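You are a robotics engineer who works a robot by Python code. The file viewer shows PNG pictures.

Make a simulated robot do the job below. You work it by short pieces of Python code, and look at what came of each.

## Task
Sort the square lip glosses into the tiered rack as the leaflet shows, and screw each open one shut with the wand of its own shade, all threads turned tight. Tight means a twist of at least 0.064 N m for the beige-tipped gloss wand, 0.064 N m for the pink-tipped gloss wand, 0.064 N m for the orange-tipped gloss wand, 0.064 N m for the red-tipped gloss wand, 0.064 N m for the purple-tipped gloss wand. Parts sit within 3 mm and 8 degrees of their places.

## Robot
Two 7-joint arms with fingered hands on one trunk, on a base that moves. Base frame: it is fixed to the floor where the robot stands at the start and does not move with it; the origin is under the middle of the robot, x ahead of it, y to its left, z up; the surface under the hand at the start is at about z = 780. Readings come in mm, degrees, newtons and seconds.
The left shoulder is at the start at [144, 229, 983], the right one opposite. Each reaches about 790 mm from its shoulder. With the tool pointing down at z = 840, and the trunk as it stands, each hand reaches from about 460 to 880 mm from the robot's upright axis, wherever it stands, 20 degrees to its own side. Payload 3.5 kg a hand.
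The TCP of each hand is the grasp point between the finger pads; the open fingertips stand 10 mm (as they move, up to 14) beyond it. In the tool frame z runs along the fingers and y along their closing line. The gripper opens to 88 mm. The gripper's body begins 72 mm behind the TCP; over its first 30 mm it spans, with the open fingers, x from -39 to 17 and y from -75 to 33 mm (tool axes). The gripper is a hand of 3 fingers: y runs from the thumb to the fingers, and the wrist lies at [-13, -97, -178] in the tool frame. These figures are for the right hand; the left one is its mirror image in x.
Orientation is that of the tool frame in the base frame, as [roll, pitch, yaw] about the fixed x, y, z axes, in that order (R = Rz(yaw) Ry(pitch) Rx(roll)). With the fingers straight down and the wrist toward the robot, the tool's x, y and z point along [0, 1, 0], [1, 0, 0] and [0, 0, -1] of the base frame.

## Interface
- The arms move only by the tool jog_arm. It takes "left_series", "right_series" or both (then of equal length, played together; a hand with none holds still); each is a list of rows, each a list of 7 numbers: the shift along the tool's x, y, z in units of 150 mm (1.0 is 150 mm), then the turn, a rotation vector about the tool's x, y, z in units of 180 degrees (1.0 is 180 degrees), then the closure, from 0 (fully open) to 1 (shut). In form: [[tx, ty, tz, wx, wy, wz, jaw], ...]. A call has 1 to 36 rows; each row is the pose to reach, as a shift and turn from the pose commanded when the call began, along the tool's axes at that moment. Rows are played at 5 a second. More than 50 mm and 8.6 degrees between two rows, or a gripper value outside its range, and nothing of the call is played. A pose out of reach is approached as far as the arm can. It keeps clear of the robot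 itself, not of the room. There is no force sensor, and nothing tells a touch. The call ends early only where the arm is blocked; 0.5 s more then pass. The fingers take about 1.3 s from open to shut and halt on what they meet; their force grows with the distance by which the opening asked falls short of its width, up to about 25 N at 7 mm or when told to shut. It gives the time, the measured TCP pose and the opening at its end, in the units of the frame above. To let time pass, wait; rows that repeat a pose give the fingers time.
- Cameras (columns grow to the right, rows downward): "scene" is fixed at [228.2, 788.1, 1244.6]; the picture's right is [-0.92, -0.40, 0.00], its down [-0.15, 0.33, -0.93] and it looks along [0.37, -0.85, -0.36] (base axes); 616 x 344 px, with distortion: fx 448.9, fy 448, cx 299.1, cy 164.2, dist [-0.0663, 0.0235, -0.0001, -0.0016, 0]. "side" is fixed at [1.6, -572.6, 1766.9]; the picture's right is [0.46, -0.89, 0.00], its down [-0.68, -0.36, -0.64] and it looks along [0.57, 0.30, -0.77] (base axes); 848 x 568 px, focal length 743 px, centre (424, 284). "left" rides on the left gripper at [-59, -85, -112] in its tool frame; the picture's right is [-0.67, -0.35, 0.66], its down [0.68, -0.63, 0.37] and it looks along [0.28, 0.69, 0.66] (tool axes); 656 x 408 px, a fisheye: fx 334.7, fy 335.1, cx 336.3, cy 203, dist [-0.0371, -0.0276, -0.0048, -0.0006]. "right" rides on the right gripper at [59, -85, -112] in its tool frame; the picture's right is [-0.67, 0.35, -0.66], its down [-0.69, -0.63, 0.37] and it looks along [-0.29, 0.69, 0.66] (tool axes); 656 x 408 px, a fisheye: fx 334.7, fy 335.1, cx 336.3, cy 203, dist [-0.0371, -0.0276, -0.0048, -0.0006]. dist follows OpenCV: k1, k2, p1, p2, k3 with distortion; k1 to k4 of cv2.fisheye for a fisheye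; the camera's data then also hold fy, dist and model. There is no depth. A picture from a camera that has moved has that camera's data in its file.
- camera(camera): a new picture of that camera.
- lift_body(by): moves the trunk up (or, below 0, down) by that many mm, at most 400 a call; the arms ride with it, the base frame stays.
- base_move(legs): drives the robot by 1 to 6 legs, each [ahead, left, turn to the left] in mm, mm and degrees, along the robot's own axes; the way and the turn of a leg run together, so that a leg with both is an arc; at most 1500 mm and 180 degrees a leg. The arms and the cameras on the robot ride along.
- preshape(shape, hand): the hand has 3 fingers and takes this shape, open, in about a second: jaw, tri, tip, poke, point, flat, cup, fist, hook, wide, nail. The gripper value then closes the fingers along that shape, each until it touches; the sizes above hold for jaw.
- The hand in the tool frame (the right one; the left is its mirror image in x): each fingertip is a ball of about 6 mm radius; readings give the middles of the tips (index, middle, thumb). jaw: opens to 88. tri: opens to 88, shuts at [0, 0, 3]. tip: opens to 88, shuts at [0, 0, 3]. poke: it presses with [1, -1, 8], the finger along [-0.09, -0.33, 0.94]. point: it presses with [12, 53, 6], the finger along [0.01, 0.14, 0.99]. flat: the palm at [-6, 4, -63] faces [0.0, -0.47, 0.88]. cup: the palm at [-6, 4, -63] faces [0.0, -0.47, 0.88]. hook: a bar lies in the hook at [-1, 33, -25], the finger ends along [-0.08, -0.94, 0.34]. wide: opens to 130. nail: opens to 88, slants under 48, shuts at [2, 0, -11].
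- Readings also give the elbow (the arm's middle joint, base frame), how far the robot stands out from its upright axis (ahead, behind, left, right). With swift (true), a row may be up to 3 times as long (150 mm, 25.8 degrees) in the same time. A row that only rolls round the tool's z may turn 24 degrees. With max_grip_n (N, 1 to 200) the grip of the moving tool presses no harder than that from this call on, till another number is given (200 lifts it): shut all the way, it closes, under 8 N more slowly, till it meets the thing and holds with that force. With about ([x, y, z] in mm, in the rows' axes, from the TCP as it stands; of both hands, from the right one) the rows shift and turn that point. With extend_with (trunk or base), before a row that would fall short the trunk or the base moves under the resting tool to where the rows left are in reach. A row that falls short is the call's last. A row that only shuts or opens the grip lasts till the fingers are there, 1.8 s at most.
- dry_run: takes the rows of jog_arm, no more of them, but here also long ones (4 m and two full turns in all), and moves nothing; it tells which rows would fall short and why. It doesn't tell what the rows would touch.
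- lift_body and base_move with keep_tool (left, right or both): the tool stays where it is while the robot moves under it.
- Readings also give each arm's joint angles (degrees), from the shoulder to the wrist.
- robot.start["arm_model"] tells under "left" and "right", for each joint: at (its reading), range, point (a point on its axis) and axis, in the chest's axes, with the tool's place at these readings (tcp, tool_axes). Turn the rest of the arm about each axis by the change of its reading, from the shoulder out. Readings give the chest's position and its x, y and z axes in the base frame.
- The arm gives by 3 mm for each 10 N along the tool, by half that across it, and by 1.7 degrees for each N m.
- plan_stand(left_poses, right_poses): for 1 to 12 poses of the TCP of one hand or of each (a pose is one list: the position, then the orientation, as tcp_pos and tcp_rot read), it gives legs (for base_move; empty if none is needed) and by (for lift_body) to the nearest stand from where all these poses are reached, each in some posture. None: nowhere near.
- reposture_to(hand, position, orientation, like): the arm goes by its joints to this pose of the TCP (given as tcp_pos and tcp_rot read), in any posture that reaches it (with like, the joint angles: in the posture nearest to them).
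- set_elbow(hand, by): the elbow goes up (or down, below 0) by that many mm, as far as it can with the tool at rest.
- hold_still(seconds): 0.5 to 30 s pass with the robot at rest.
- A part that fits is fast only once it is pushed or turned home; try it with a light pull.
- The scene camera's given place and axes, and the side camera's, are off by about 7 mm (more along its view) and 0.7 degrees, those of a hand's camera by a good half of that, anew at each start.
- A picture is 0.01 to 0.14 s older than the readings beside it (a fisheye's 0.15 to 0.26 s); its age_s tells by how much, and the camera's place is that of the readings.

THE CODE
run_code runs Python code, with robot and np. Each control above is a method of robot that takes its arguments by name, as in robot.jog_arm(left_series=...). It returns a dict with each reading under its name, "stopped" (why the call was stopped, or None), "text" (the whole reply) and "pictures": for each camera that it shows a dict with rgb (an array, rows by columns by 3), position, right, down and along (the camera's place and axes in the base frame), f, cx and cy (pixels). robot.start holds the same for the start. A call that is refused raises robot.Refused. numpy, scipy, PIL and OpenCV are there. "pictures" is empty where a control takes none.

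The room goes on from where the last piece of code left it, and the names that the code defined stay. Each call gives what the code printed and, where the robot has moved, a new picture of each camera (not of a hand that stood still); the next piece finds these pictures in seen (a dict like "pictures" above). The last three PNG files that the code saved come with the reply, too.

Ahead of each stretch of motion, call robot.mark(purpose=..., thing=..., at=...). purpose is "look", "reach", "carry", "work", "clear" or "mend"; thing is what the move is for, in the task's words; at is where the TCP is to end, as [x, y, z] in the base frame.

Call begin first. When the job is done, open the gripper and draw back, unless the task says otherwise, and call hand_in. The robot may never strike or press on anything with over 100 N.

Request:
begin()

```text
The code runs in /workdir/runs/start0.
t: 0.0
left_tcp_pos: [467.4, -20.1, 1097.1]
left_tcp_rot: [-179.9, -0.1, 89.9]
left_grip_width: 87.5
left_shape: jaw
left_fingertips: [[-5.0, 48.6, 1.8], [8.9, 49.5, 3.2], [-0.2, -49.9, 1.0]]
left_joint angles: [159.8, 47.3, -79.6, 95.8, 142.4, -118.2, 123.0]
left_elbow: [339.0, 273.2, 1211.4]
right_tcp_pos: [376.7, -417.2, 1141.0]
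right_tcp_rot: [180.0, 0.0, 90.0]
right_grip_width: 87.5
right_shape: jaw
right_fingertips: [[4.8, 48.9, 2.0], [-8.8, 50.0, 3.6], [0.3, -50.2, 0.8]]
right_joint angles: [81.6, 137.4, -16.6, 97.9, 164.3, -113.0, 51.1]
right_elbow: [67.6, -471.1, 1125.8]
trunk travel left (down, up): [-65.0, 390.0]
robot x, y, heading: [1.0, -1.1, -0.1]
stands out: [531.0, 246.0, 326.0, 547.0]
chest position: [90.0, -1.6, 966.7]
chest axes: [[0.9208, 0.0005, -0.3899], [0.0, 1.0, 0.0014], [0.3899, -0.0013, 0.9208]]
at 0 s; pictures: scene, right, left, side
```

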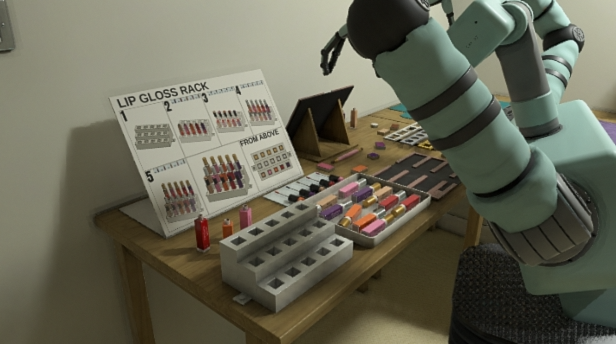

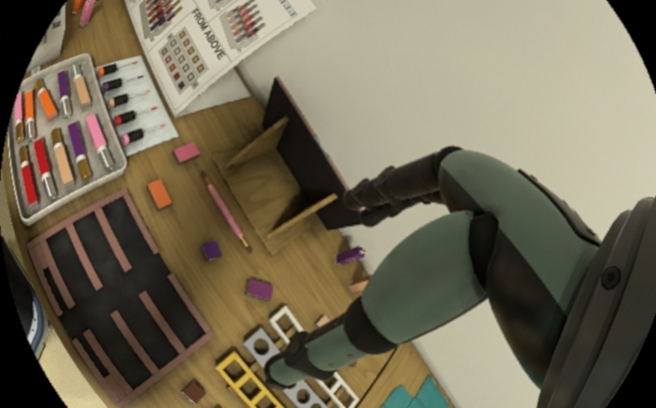

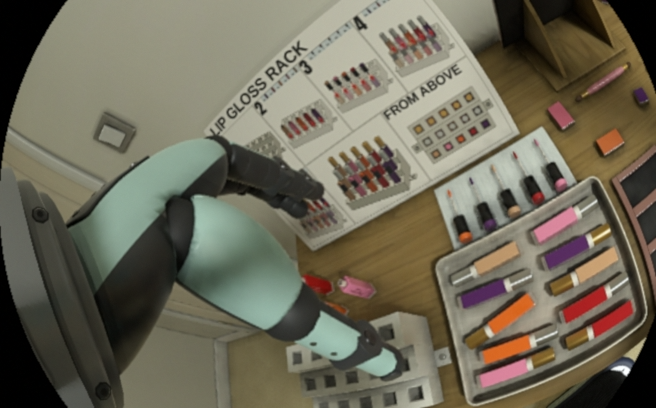

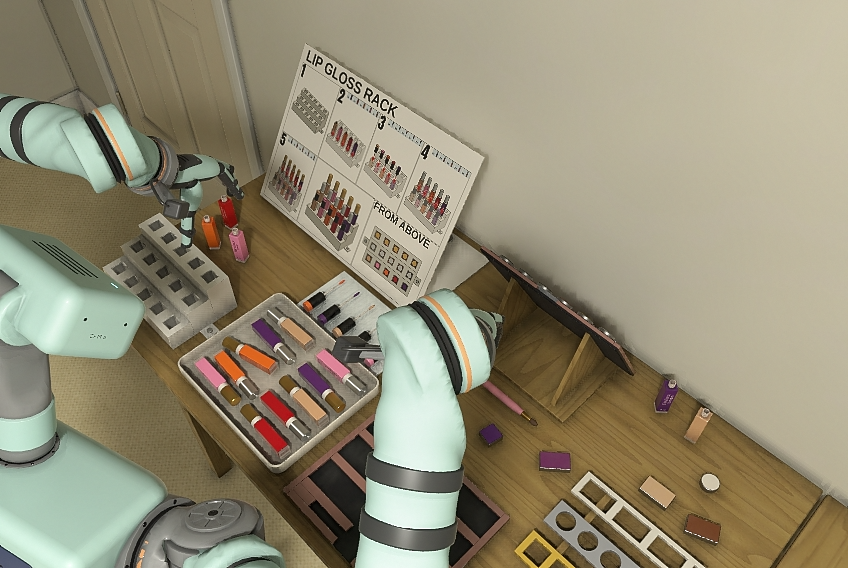

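```python
import cv2, os, json
from PIL import Image
print(os.getcwd())
S=robot.start
print(S.keys())
for k,v in S['pictures'].items():
    print(k,{a:(b if a!='rgb' else b.shape) for a,b in v.items()})
print(S['arm_model'])
def crop(img,box,s,name):
    x0,y0,x1,y1=box
    im=Image.fromarray(img[y0:y1,x0:x1]).resize(((x1-x0)*s,(y1-y0)*s),Image.BICUBIC)
    im.save(name)
P=S['pictures']
crop(P['left']['rgb'],(200,0,530,260),4,'a.png')
crop(P['side']['rgb'],(250,30,500,320),4,'b.png')
crop(P['scene']['rgb'],(100,60,320,250),6,'c.png')
```

```text
/workdir/runs/start0
dict_keys(['stopped', 'text', 't', 'left_tcp_pos', 'left_tcp_rot', 'left_grip_width', 'left_shape', 'left_fingertips', 'left_joint angles', 'left_elbow', 'right_tcp_pos', 'right_tcp_rot', 'right_grip_width', 'right_shape', 'right_fingertips', 'right_joint angles', 'right_elbow', 'trunk travel left (down, up)', 'robot x, y, heading', 'stands out', 'chest position', 'chest axes', 'pictures', 'arm_model'])
scene {'position': array([ 228.2,  788.1, 1244.6]), 'right': array([-0.9167, -0.3996,  0.    ]), 'down': array([-0.1451,  0.3328, -0.9318]), 'along': array([ 0.3723, -0.8541, -0.3631]), 'f': 448.9, 'cx': 299.1, 'cy': 164.2, 'fy': 448.0, 'dist': array([-0.0663,  0.0235, -0.0001, -0.0016,  0.    ]), 'model': 'radial', 'age_s': 0.142, 'rgb': (344, 616, 3)}
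right {'position': array([ 291.4, -357.2, 1252. ]), 'right': array([ 0.3495, -0.6692,  0.6559]), 'down': array([-0.6284, -0.6866, -0.3656]), 'along': array([ 0.6949, -0.2844, -0.6605]), 'f': 334.7, 'cx': 336.3, 'cy': 203.0, 'fy': 335.1, 'dist': array([-0.0371, -0.0276, -0.0048, -0.0006]), 'model': 'fisheye', 'age_s': 0.159, 'rgb': (408, 656, 3)}
left {'position': array([ 383.6,  -80. , 1211. ]), 'right': array([-0.3487, -0.6698, -0.6556]), 'down': array([-0.6303,  0.6853, -0.3649]), 'along': array([ 0.6937,  0.286 , -0.661 ]), 'f': 334.7, 'cx': 336.3, 'cy': 203.0, 'fy': 335.1, 'dist': array([-0.0371, -0.0276, -0.0048, -0.0006]), 'model': 'fisheye', 'age_s': 0.188, 'rgb': (408, 656, 3)}
side {'position': array([ 1.6000e+00, -5.7260e+02,  1.7669e+03]), 'right': array([ 0.4629, -0.8864,  0.    ]), 'down': array([-0.6819, -0.3561, -0.6389]), 'along': array([ 0.5663,  0.2957, -0.7693]), 'f': 743.1, 'cx': 424.0, 'cy': 284.0, 'age_s': 0.138, 'rgb': (568, 848, 3)}
{'left': {'at': [159.76, 47.26, -79.57, 95.76, 142.4, -118.16, 122.96], 'range': [[-66.0, 170.0], [-23.0, 147.0], [-147.0, 147.0], [2.0, 144.0], [-164.0, 164.0], [-164.0, 164.0], [-172.0, 172.0]], 'point': [[36.1, 174.3, -0.1], [42.9, 230.4, 36.7], [69.7, 252.0, 120.3], [132.0, 274.6, 322.4], [137.7, 188.4, 364.1], [131.8, -3.5, 394.6], [179.5, -3.6, 367.2]], 'axis': [[0.0006, -0.9557, -0.2943], [-0.9396, -0.1013, 0.3271], [-0.296, -0.2397, -0.9246], [0.9552, -0.0752, -0.2863], [0.0306, 0.9871, -0.1572], [-0.7955, 0.4706, -0.3816], [-0.867, 0.0013, 0.4983]], 'slides': [False, False, False, False, False, False, False], 'tcp': [290.7, -16.5, 269.1], 'tool_axes': [[0.0003, 1.0, -0.0019], [0.9197, 0.0005, 0.3925], [0.3925, -0.0019, -0.9197]]}, 'right': {'at': [81.64, 137.38, -16.59, 97.92, 164.29, -112.99, 51.06], 'range':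 [[-66.0, 170.0], [-23.0, 147.0], [-147.0, 147.0], [2.0, 144.0], [-164.0, 164.0], [-164.0, 164.0], [-172.0, 172.0]], 'point': [[36.0, -171.7, 0.3], [55.6, -234.0, 16.8], [10.5, -306.6, 46.1], [-83.8, -472.1, 140.9], [-55.8, -472.4, 232.6], [30.8, -425.2, 400.2], [78.5, -425.3, 372.8]], 'axis': [[-0.0016, -0.955, 0.2967], [-0.142, -0.2935, -0.9454], [-0.4992, -0.8035, 0.3244], [-0.7787, 0.5802, 0.2389], [0.4453, 0.2429, 0.8618], [0.7681, -0.5445, 0.3369], [0.8676, -0.0022, -0.4972]], 'slides': [False, False, False, False, False, False, False], 'tcp': [189.9, -413.0, 274.8], 'tool_axes': [[0.0013, 1.0, -0.0023], [0.9193, -0.0003, 0.3937], [0.3937, -0.0026, -0.9192]]}}
at 0 s; pictures: a.png, b.png, c.png
```

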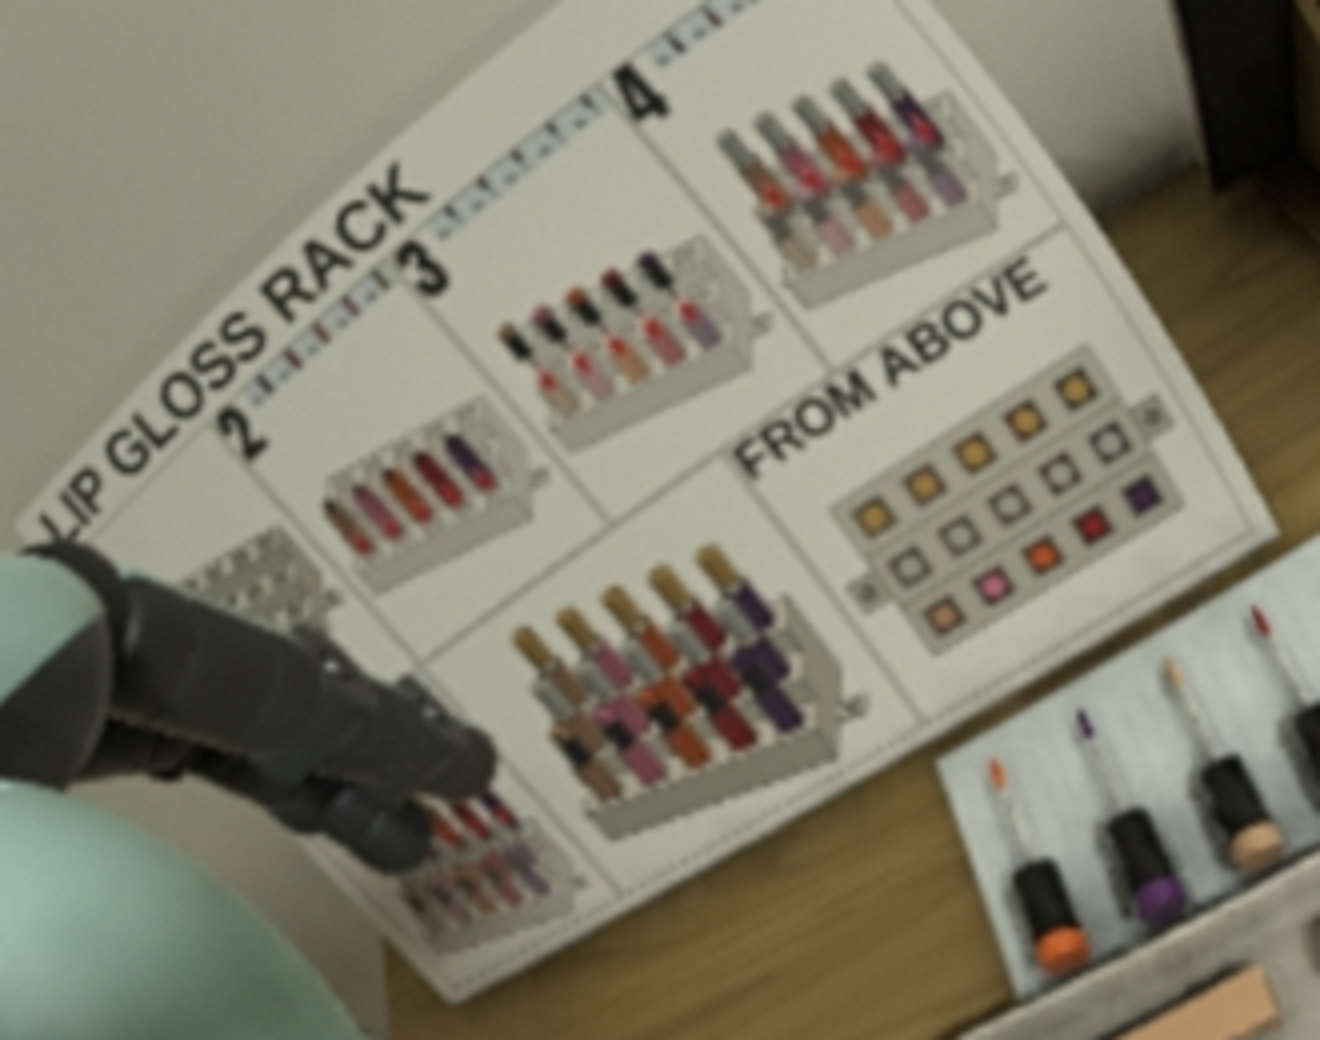

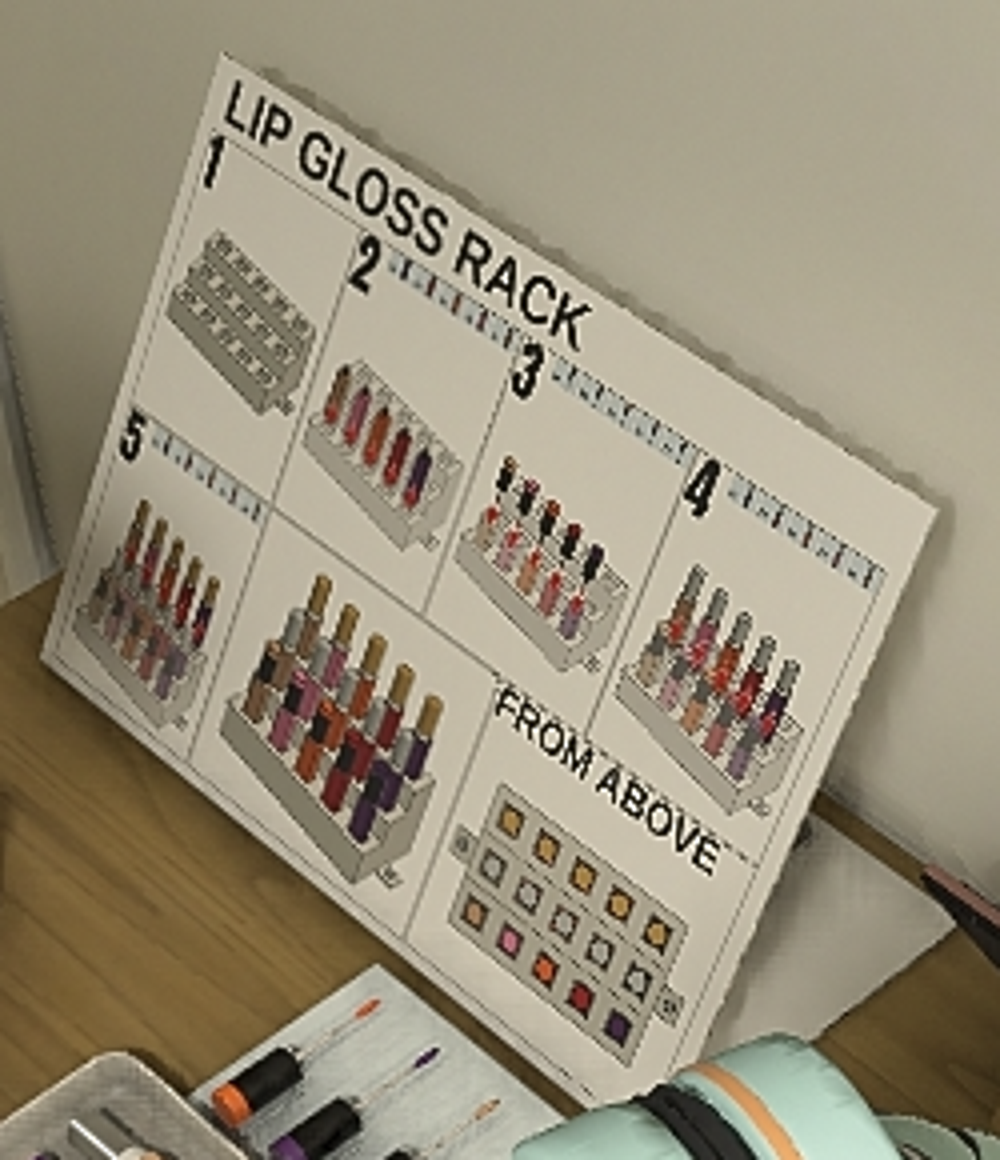

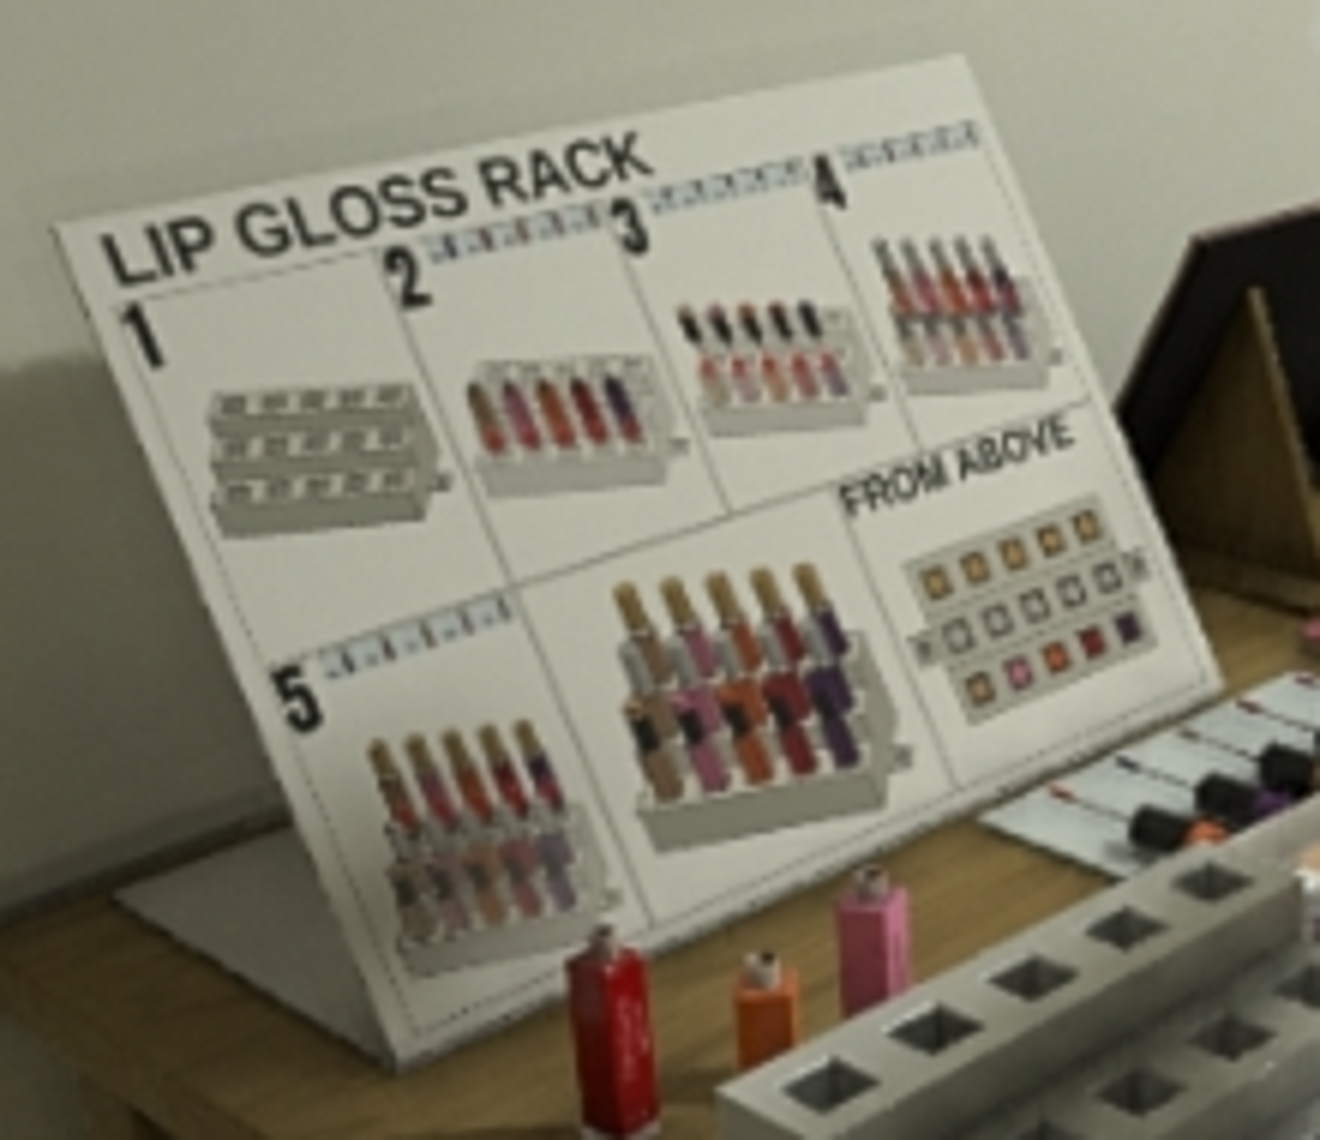

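```python
crop(P['left']['rgb'],(270,110,656,408),4,'a.png')
crop(P['side']['rgb'],(90,170,410,490),4,'b.png')
crop(P['scene']['rgb'],(180,150,450,330),5,'c.png')
```

```text
at 0 s; pictures: a.png, b.png, c.png
```

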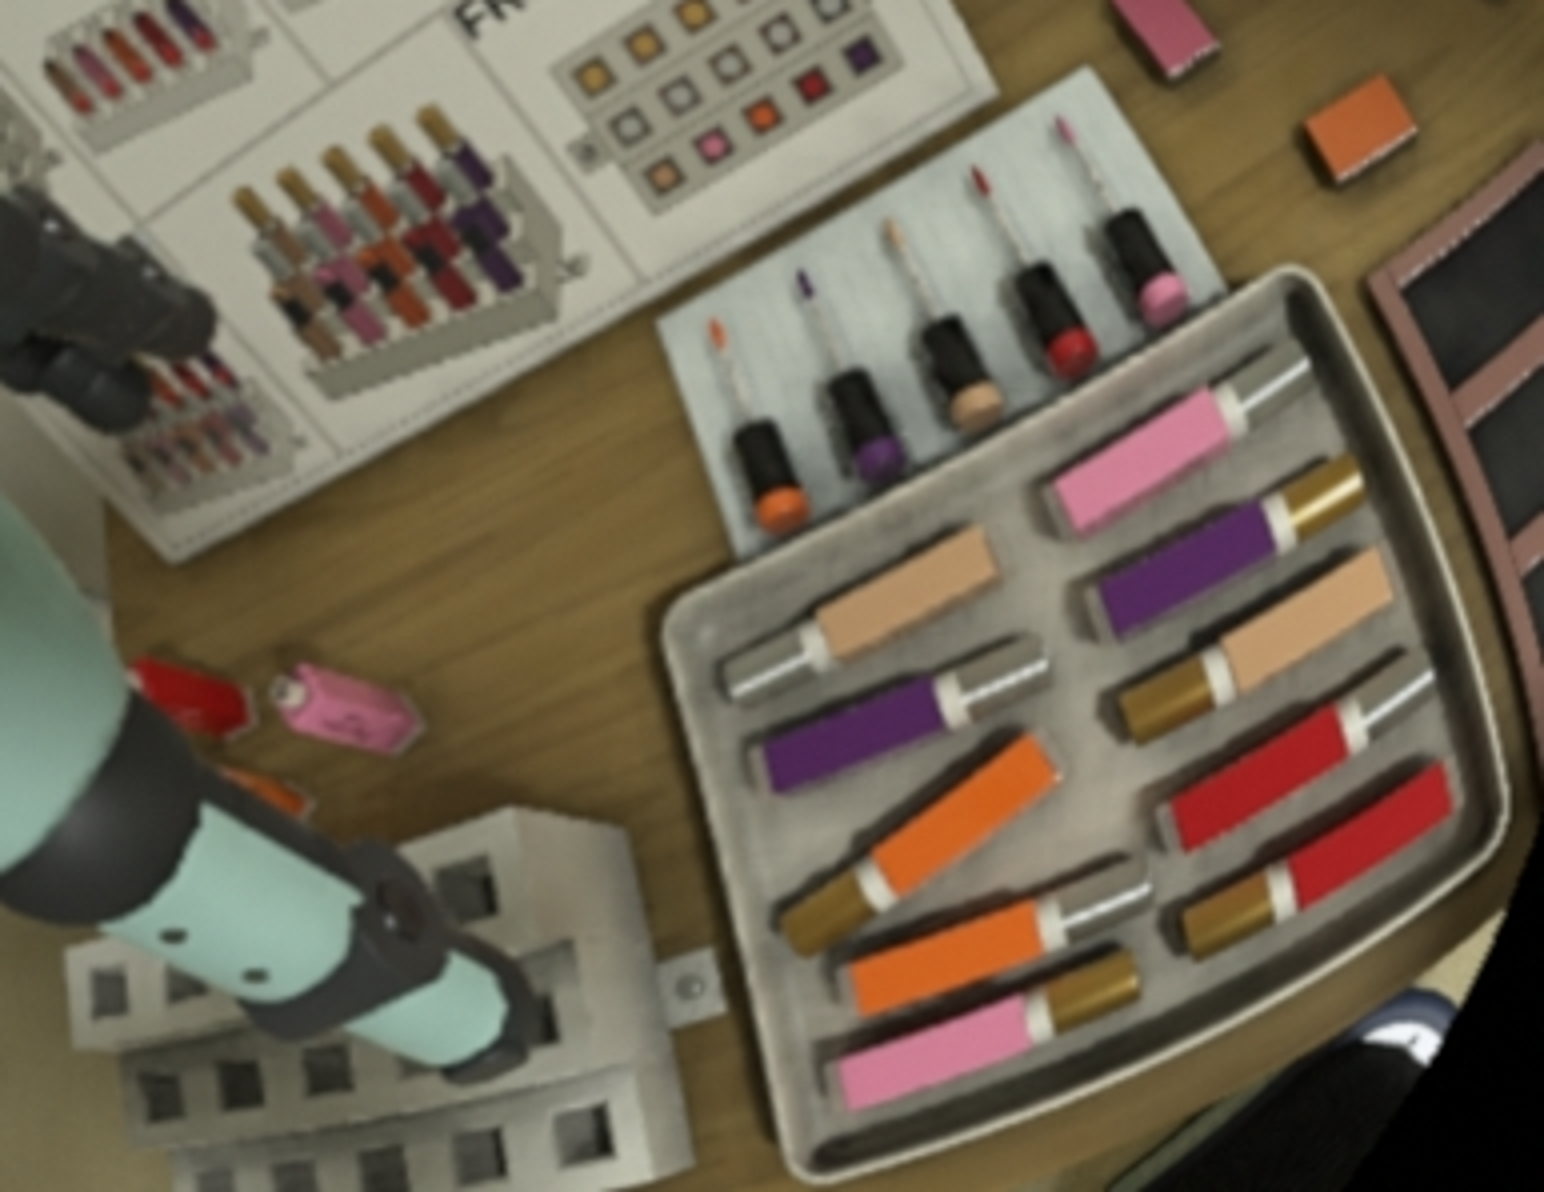

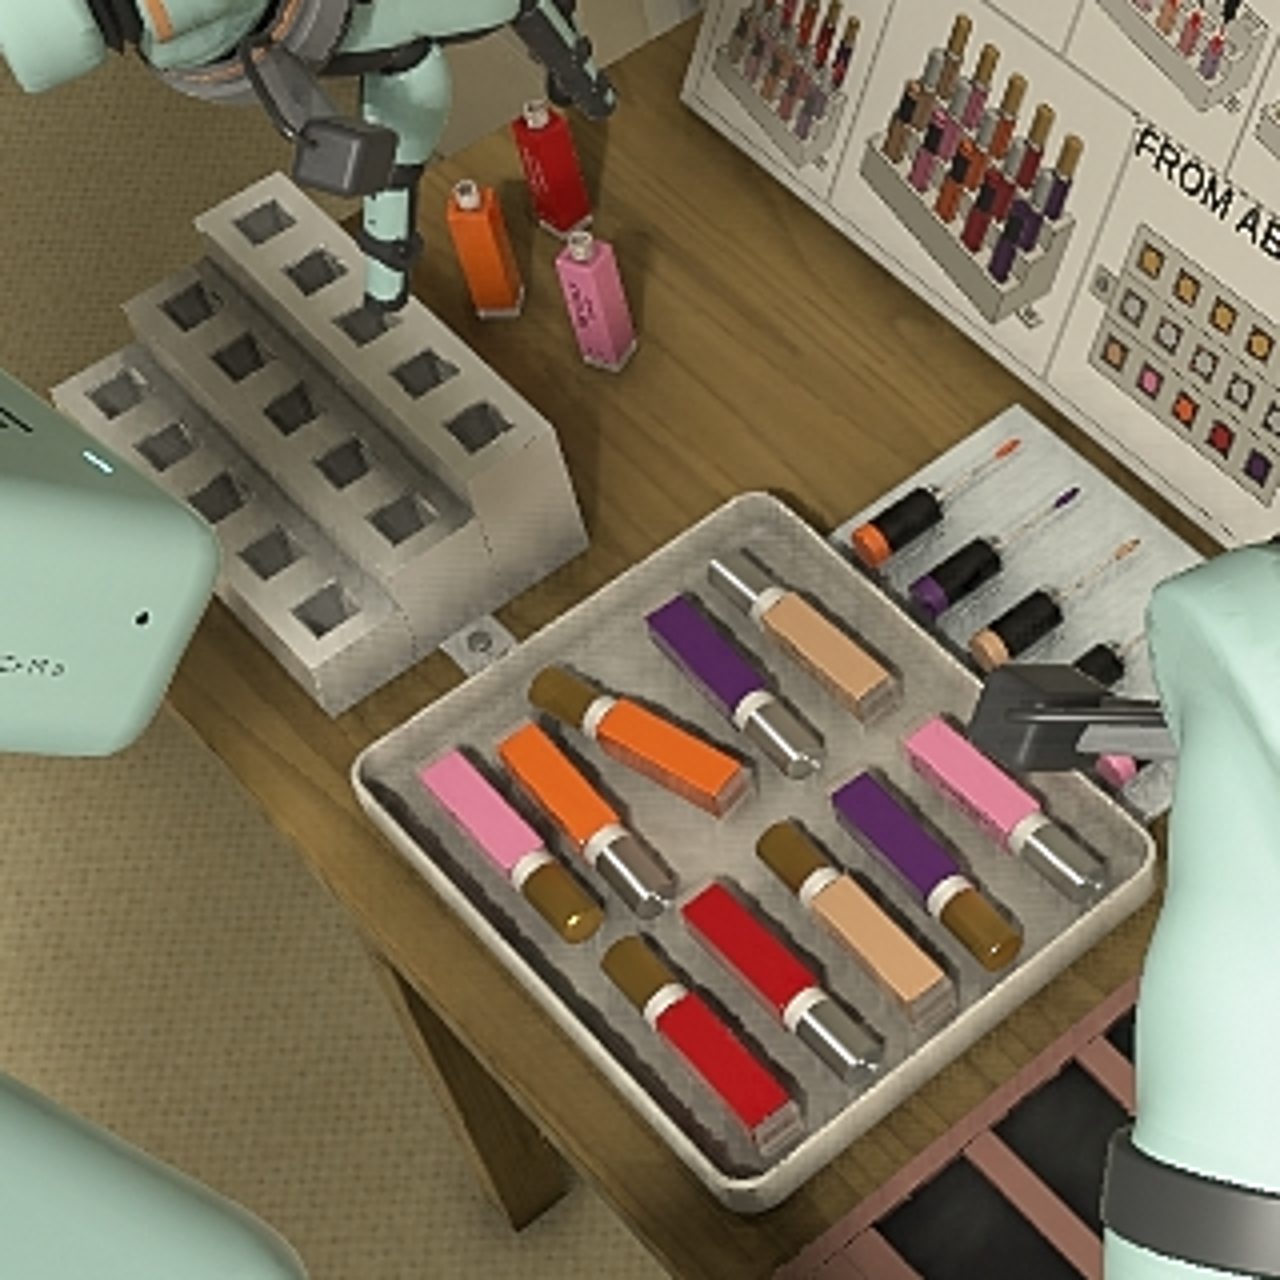

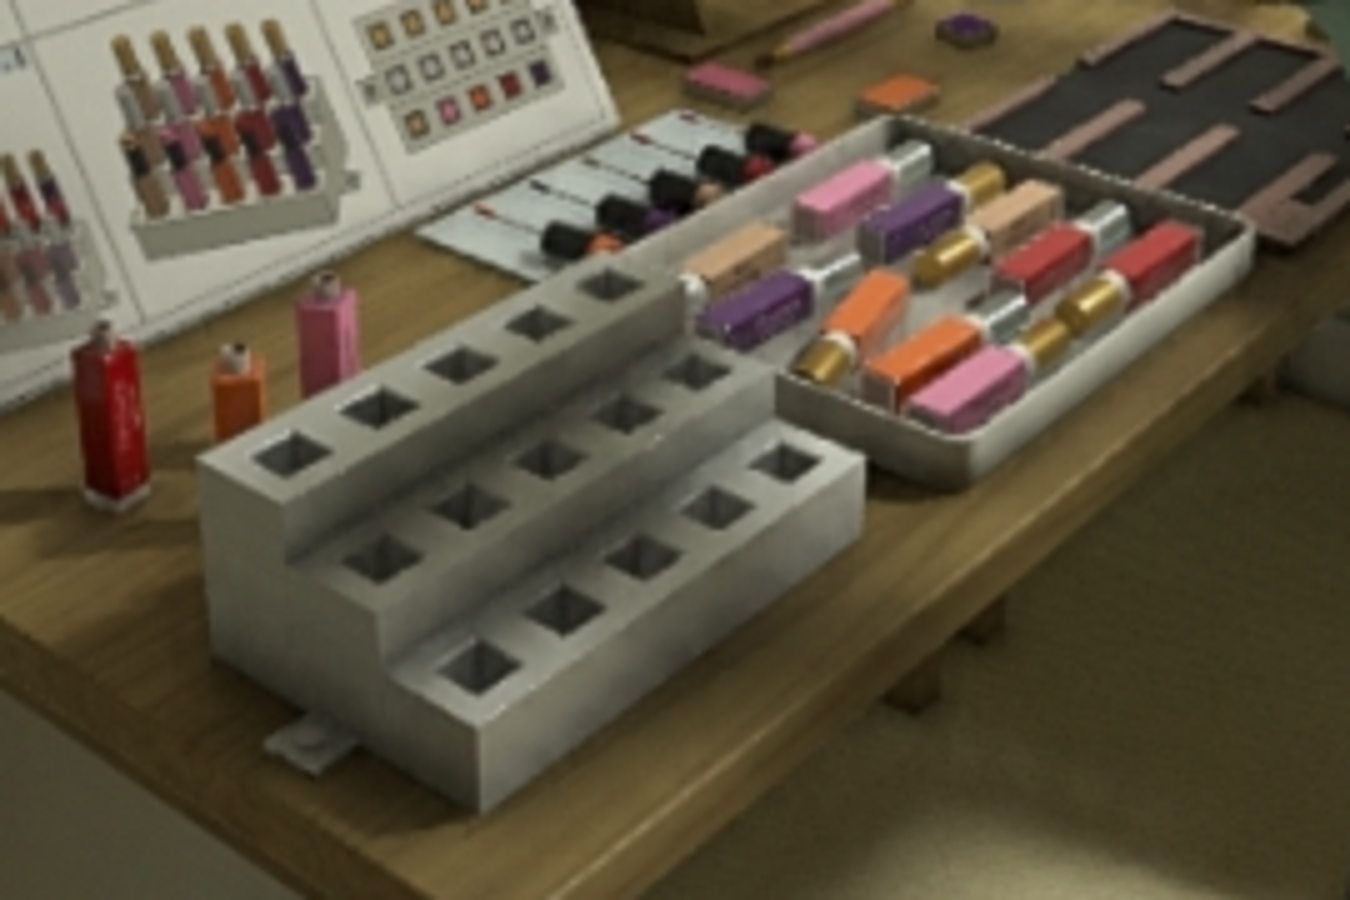

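```python
from scipy.spatial.transform import Rotation as Rot
from scipy.optimize import least_squares
np.set_printoptions(precision=2,suppress=True,linewidth=160)
def camR(c): return np.array([c['right'],c['down'],c['along']],float)
def proj(c,X):
    X=np.atleast_2d(np.asarray(X,float))
    q=(X-c['position'])@camR(c).T
    f=c['f'];fy=c.get('fy',f);m=c.get('model')
    if m=='fisheye':
        r=np.hypot(q[:,0],q[:,1]);th=np.arctan2(r,q[:,2]);k=c['dist']
        td=th*(1+k[0]*th**2+k[1]*th**4+k[2]*th**6+k[3]*th**8)
        s=td/np.maximum(r,1e-9);x=q[:,0]*s;y=q[:,1]*s
    else:
        x=q[:,0]/q[:,2];y=q[:,1]/q[:,2]
        if m=='radial':
            k1,k2,p1,p2,k3=c['dist'];r2=x*x+y*y;g=1+k1*r2+k2*r2**2+k3*r2**3
            x,y=x*g+2*p1*x*y+p2*(r2+2*x*x),y*g+p1*(r2+2*y*y)+2*p2*x*y
    return np.c_[f*x+c['cx'],fy*y+c['cy']]
def ray(c,uv):
    uv=np.atleast_2d(np.asarray(uv,float))
    f=c['f'];fy=c.get('fy',f);m=c.get('model')
    x=(uv[:,0]-c['cx'])/f;y=(uv[:,1]-c['cy'])/fy
    if m=='fisheye':
        td=np.hypot(x,y);th=td.copy();k=c['dist']
        for i in range(30):
            th=th-(th*(1+k[0]*th**2+k[1]*th**4+k[2]*th**6+k[3]*th**8)-td)/(1+3*k[0]*th**2+5*k[1]*th**4+7*k[2]*th**6+9*k[3]*th**8)
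        s=np.sin(th)/np.maximum(td,1e-9);d=np.c_[x*s,y*s,np.cos(th)]
    else:
        if m=='radial':
            k1,k2,p1,p2,k3=c['dist'];x0,y0=x.copy(),y.copy()
            for i in range(30):
                r2=x*x+y*y;g=1+k1*r2+k2*r2**2+k3*r2**3
                x,y=(x0-2*p1*x*y-p2*(r2+2*x*x))/g,(y0-p1*(r2+2*y*y)-2*p2*x*y)/g
        d=np.c_[x,y,np.ones_like(x)]
    d=d@camR(c);return d/np.linalg.norm(d,axis=1)[:,None]
def onz(c,uv,z):
    d=ray(c,uv);t=(z-c['position'][2])/d[:,2];r=c['position']+d*t[:,None]
    return r if len(r)>1 else r[0]
def tri(obs):
    A=np.zeros((3,3));b=np.zeros(3)
    for c,uv in obs:
        d=ray(c,uv)[0];M=np.eye(3)-np.outer(d,d);A+=M;b+=M@c['position']
    X=np.linalg.solve(A,b)
    return X,[np.round(proj(c,X)[0]-uv,1) for c,uv in obs]
def U(box,s,p): return np.array([box[0]+(p[0]+.5)/s-.5,box[1]+(p[1]+.5)/s-.5])
L=lambda *p:(P['left'],U((270,110),4,p));D=lambda *p:(P['side'],U((90,170),4,p));C=lambda *p:(P['scene'],U((180,150),5,p))
pts={'f5':[L(584,1133),D(324,610),C(787,462)],'f4':[L(480,1155),D(270,551),C(717,508)],'f1':[D(117,396),C(480,666)],
'm1':[L(162,1098),D(190,305),C(382,557)],'m5':[D(402,517),C(697,371)],'b1':[L(108,992),D(263,221),C(293,453)],'b5':[L(466,888),D(478,425),C(611,285)],
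'pinktop':[L(288,690),D(581,240),C(325,279)],'redtop':[D(536,107),C(104,326)],'ortop':[D(467,189),C(236,350)],
'wandOtip':[L(716,332),D(1007,448),C(486,212)],'napk':[L(657,320),D(1017,404),C(415,233)],'rackcorner':[D(335,715),C(864,530)]}
for k,o in pts.items(): print(k,*tri(o))
print(onz(P['side'],[[665,410],[694,440]],780))
```

```text
f5 [445.73 116.96 818.7 ] [array([ 2.7, -0.5]), array([-1. , -2.1]), array([0.1, 0.6])]
f4 [458.21 155.35 818.84] [array([ 2.2, -0.6]), array([-1.1, -1.7]), array([0.1, 0.4])]
f1 [494.12 266.84 816.23] [array([ 0.4, -0.8]), array([0.8, 0.6])]
m1 [534.31 257.29 841.12] [array([ 2.3, -0.8]), array([-1.7, -1.6]), array([0.1, 0.1])]
m5 [486.02 101.11 839.37] [array([ 0.4, -0.9]), array([0.7, 0.5])]
b1 [574.04 243.89 862.77] [array([ 2.7, -0.5]), array([-1.7, -1.8]), array([-0., -0.])]
b5 [526.24  91.45 862.57] [array([ 3. , -0.5]), array([-1.2, -2.2]), array([0. , 0.5])]
pinktop [631.99 121.34 857.22] [array([ 2.1, -0.9]), array([-1.2, -2. ]), array([0.4, 0.7])]
redtop [688.6  185.52 855.91] [array([ 0.2, -0.8]), array([0.6, 0.6])]
ortop [634.24 180.95 855.41] [array([ 0.3, -0.9]), array([0.7, 0.6])]
wandOtip [658.56 -69.55 798.8 ] [array([ 2.4, -0.4]), array([-0.6, -2.7]), array([0.3, 0.9])]
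napk [688.8  -55.04 788.55] [array([ 2.3, -0.3]), array([-0.6, -2.6]), array([0.3, 0.8])]
rackcorner [420.3   98.37 785.86] [array([ 0.3, -0.5]), array([0.4, 0.3])]
[[ 677.21 -631.25  780.  ]
 [ 647.58 -683.07  780.  ]]
at 0 s; pictures: none, as the robot has not moved
```

```python
AM=S['arm_model']
def rotm(ax,a):
    ax=np.asarray(ax,float);ax=ax/np.linalg.norm(ax);K=np.array([[0,-ax[2],ax[1]],[ax[2],0,-ax[0]],[-ax[1],ax[0],0]])
    return np.eye(3)+np.sin(a)*K+(1-np.cos(a))*K@K
def orth(M):
    u,s,vt=np.linalg.svd(M);return u@vt
def fk(h,q,chest,full=False):
    m=AM[h];R=np.eye(3);t=np.zeros(3);pts=[];axs=[]
    for i in range(7):
        p=np.array(m['point'][i]);a=np.array(m['axis'][i]);pts.append(R@p+t);axs.append(R@a)
        Ri=rotm(a,np.radians(q[i]-m['at'][i]));t=R@(p-Ri@p)+t;R=R@Ri
    cp,cR=chest
    pos=cR@(R@np.array(m['tcp'])+t)+cp;Rt=cR@R@orth(np.array(m['tool_axes']).T)
    if full: return pos,Rt,np.array(pts)@cR.T+cp,np.array(axs)@cR.T
    return pos,Rt
def chest_of(r): return np.array(r['chest position']),orth(np.array(r['chest axes']).T)
def RPY(e): return Rot.from_euler('xyz',e,degrees=True).as_matrix()
def toRPY(R): return Rot.from_matrix(R).as_euler('xyz',degrees=True)
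ch=chest_of(S)
for h in('left','right'):
    p,R,pts,axs=fk(h,S[h+'_joint angles'],ch,True);print(p,toRPY(R));print(pts);print(axs)
print(S['text'])
```

```text
[ 462.64  -17.96 1101.28] [179.78   0.    90.07]
[[ 123.21  172.72  952.78]
 [ 143.81  228.77  984.1 ]
 [ 201.03  250.33 1050.69]
 [ 337.09  272.84 1212.61]
 [ 358.59  186.58 1248.66]
 [ 365.07   -5.37 1278.73]
 [ 398.35   -5.36 1234.93]]
[[-0.11 -0.96 -0.27]
 [-0.74 -0.1   0.67]
 [-0.63 -0.24 -0.74]
 [ 0.77 -0.07 -0.64]
 [-0.03  0.99 -0.16]
 [-0.88  0.47 -0.04]
 [-0.6  -0.    0.8 ]]
[ 372.02 -414.98 1145.06] [179.8    0.05  89.91]
[[ 123.26 -173.28  952.7 ]
 [ 147.74 -235.6   960.15]
 [ 117.62 -308.23 1004.65]
 [  67.74 -473.85 1128.56]
 [ 129.32 -474.3  1202.05]
 [ 274.51 -427.39 1322.61]
 [ 307.72 -427.45 1278.76]]
[[ 0.11 -0.96  0.27]
 [-0.5  -0.29 -0.82]
 [-0.33 -0.8   0.49]
 [-0.62  0.58  0.52]
 [ 0.75  0.24  0.62]
 [ 0.84 -0.55  0.01]
 [ 0.6  -0.   -0.8 ]]
t: 0.0
left_tcp_pos: [467.4, -20.1, 1097.1]
left_tcp_rot: [-179.9, -0.1, 89.9]
left_grip_width: 87.5
left_shape: jaw
left_fingertips: [[-5.0, 48.6, 1.8], [8.9, 49.5, 3.2], [-0.2, -49.9, 1.0]]
left_joint angles: [159.8, 47.3, -79.6, 95.8, 142.4, -118.2, 123.0]
left_elbow: [339.0, 273.2, 1211.4]
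right_tcp_pos: [376.7, -417.2, 1141.0]
right_tcp_rot: [180.0, 0.0, 90.0]
right_grip_width: 87.5
right_shape: jaw
right_fingertips: [[4.8, 48.9, 2.0], [-8.8, 50.0, 3.6], [0.3, -50.2, 0.8]]
right_joint angles: [81.6, 137.4, -16.6, 97.9, 164.3, -113.0, 51.1]
right_elbow: [67.6, -471.1, 1125.8]
trunk travel left (down, up): [-65.0, 390.0]
robot x, y, heading: [1.0, -1.1, -0.1]
stands out: [531.0, 246.0, 326.0, 547.0]
chest position: [90.0, -1.6, 966.7]
chest axes: [[0.9208, 0.0005, -0.3899], [0.0, 1.0, 0.0014], [0.3899, -0.0013, 0.9208]]
at 0 s; pictures: none, as the robot has not moved
```

```python
import time
RNG=np.array(AM['left']['range'])
def ik(h,pos,R,q0,chest,it=60,null=0.0):
    q=np.array(q0,float);mid=RNG.mean(1);half=(RNG[:,1]-RNG[:,0])/2
    for k in range(it):
        p,Rt,pts,axs=fk(h,q,chest,True)
        e=np.r_[(pos-p)/200,Rot.from_matrix(R@Rt.T).as_rotvec()]
        J=np.r_[np.cross(axs,p-pts).T/200,axs.T]
        n=np.linalg.norm(e)
        if n<2e-3 and (null==0 or k>it*0.6): break
        if n>0.4: e=e*0.4/n
        free=np.ones(7,bool)
        for rep in range(3):
            Jf=J*free
            Ji=Jf.T@np.linalg.inv(Jf@Jf.T+1e-3*np.eye(6));dq=Ji@e
            if null and k<it*0.6:
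                g=-((q-mid)/half)**5*null*free
                dq+=(np.diag(free*1.)-Ji@Jf)@g
            qn=q+np.degrees(dq);bad=((qn<RNG[:,0])|(qn>RNG[:,1]))&free
            if not bad.any(): break
            free&=~bad
        q=np.clip(qn,RNG[:,0],RNG[:,1])
    p,Rt=fk(h,q,chest)
    err=np.linalg.norm(pos-p)+200*np.linalg.norm(Rot.from_matrix(R@Rt.T).as_rotvec())
    return q,err,min((q-RNG[:,0]).min(),(RNG[:,1]-q).min())
def Rdown(az):  # closing line (thumb->fingers) at azimuth az, fingers down
    a=np.radians(az);y=np.array([np.cos(a),np.sin(a),0]);z=np.array([0,0,-1.]);return np.c_[np.cross(y,z),y,z]
def sweep(h,pos,chest,q0,az0=0):
    q,e,m=ik(h,pos,Rdown(az0),q0,chest,100,0.3);out={az0:(q,e,m)}
    for sg in(1,-1):
        qq=q
        for az in range(az0+sg*15,az0+sg*200,sg*15):
            qq,e,m=ik(h,pos,Rdown(az),qq,chest,30,0.3)
            if e>3: break
            out[az]=(qq,e,m)
    return out
t=time.time()
for h in('left','right'):
  for pos in([446,117,900],[494,267,900]):
    o=sweep(h,np.array(pos,float),ch,S[h+'_joint angles'])
    print(h,pos)
    for az in sorted(o)[::2]: print('  ',az,o[az][0].round(),round(o[az][1],1),round(o[az][2]),fk(h,o[az][0],ch,True)[2][3].round())
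print(time.time()-t)
```

```text
left [446, 117, 900]
   -120 [  94.   67.  -42.  112.  160. -104.  -15.] 0.0 4 [379. 430. 973.]
   -90 [ 91.  75. -40. 123. 141. -86.   7.] 0.0 21 [348. 461. 983.]
   -60 [100.  83. -49. 134. 121. -75.  40.] 0.0 10 [ 322.  476. 1023.]
   -30 [113.  82. -61. 141. 109. -87.  87.] 0.0 3 [ 330.  460. 1054.]
   0 [ 133.   74.  -80.  142.  114. -104.  132.] 0.0 2 [ 349.  416. 1107.]
   30 [ 155.   61. -103.  136.  127. -107.  163.] 0.0 8 [ 342.  348. 1180.]
left [494, 267, 900]
   -90 [  72.   89.  -26.  106.  159. -102.  -17.] 0.0 5 [277. 508. 983.]
   -60 [ 85. 105. -47. 118. 143. -71.  -4.] 0.0 21 [ 220.  517. 1045.]
   -30 [ 90. 109. -50. 129. 119. -67.  39.] 0.0 15 [ 203.  517. 1056.]
   0 [100. 103. -55. 136. 108. -89.  89.] 0.0 8 [ 230.  512. 1053.]
   30 [ 122.   94.  -77.  136.  116. -116.  137.] 0.0 8 [ 277.  488. 1071.]
right [446, 117, 900]
   0 [ 12. 133.  62. 144. 108. -54. 121.] 325.3 0 [ 196. -443. 1166.]
right [494, 267, 900]
   0 [-31. 144.  73. 120. 125. -22.  51.] 445.7 3 [ 307. -404. 1125.]
0.2734382152557373
at 0 s; pictures: none, as the robot has not moved
```

```python
crop(P['side']['rgb'],(560,320,800,560),5,'a.png')
crop(P['right']['rgb'],(280,190,440,350),7,'b.png')
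crop(P['scene']['rgb'],(280,70,460,200),7,'c.png')
```

```text
at 0 s; pictures: a.png, b.png, c.png
```

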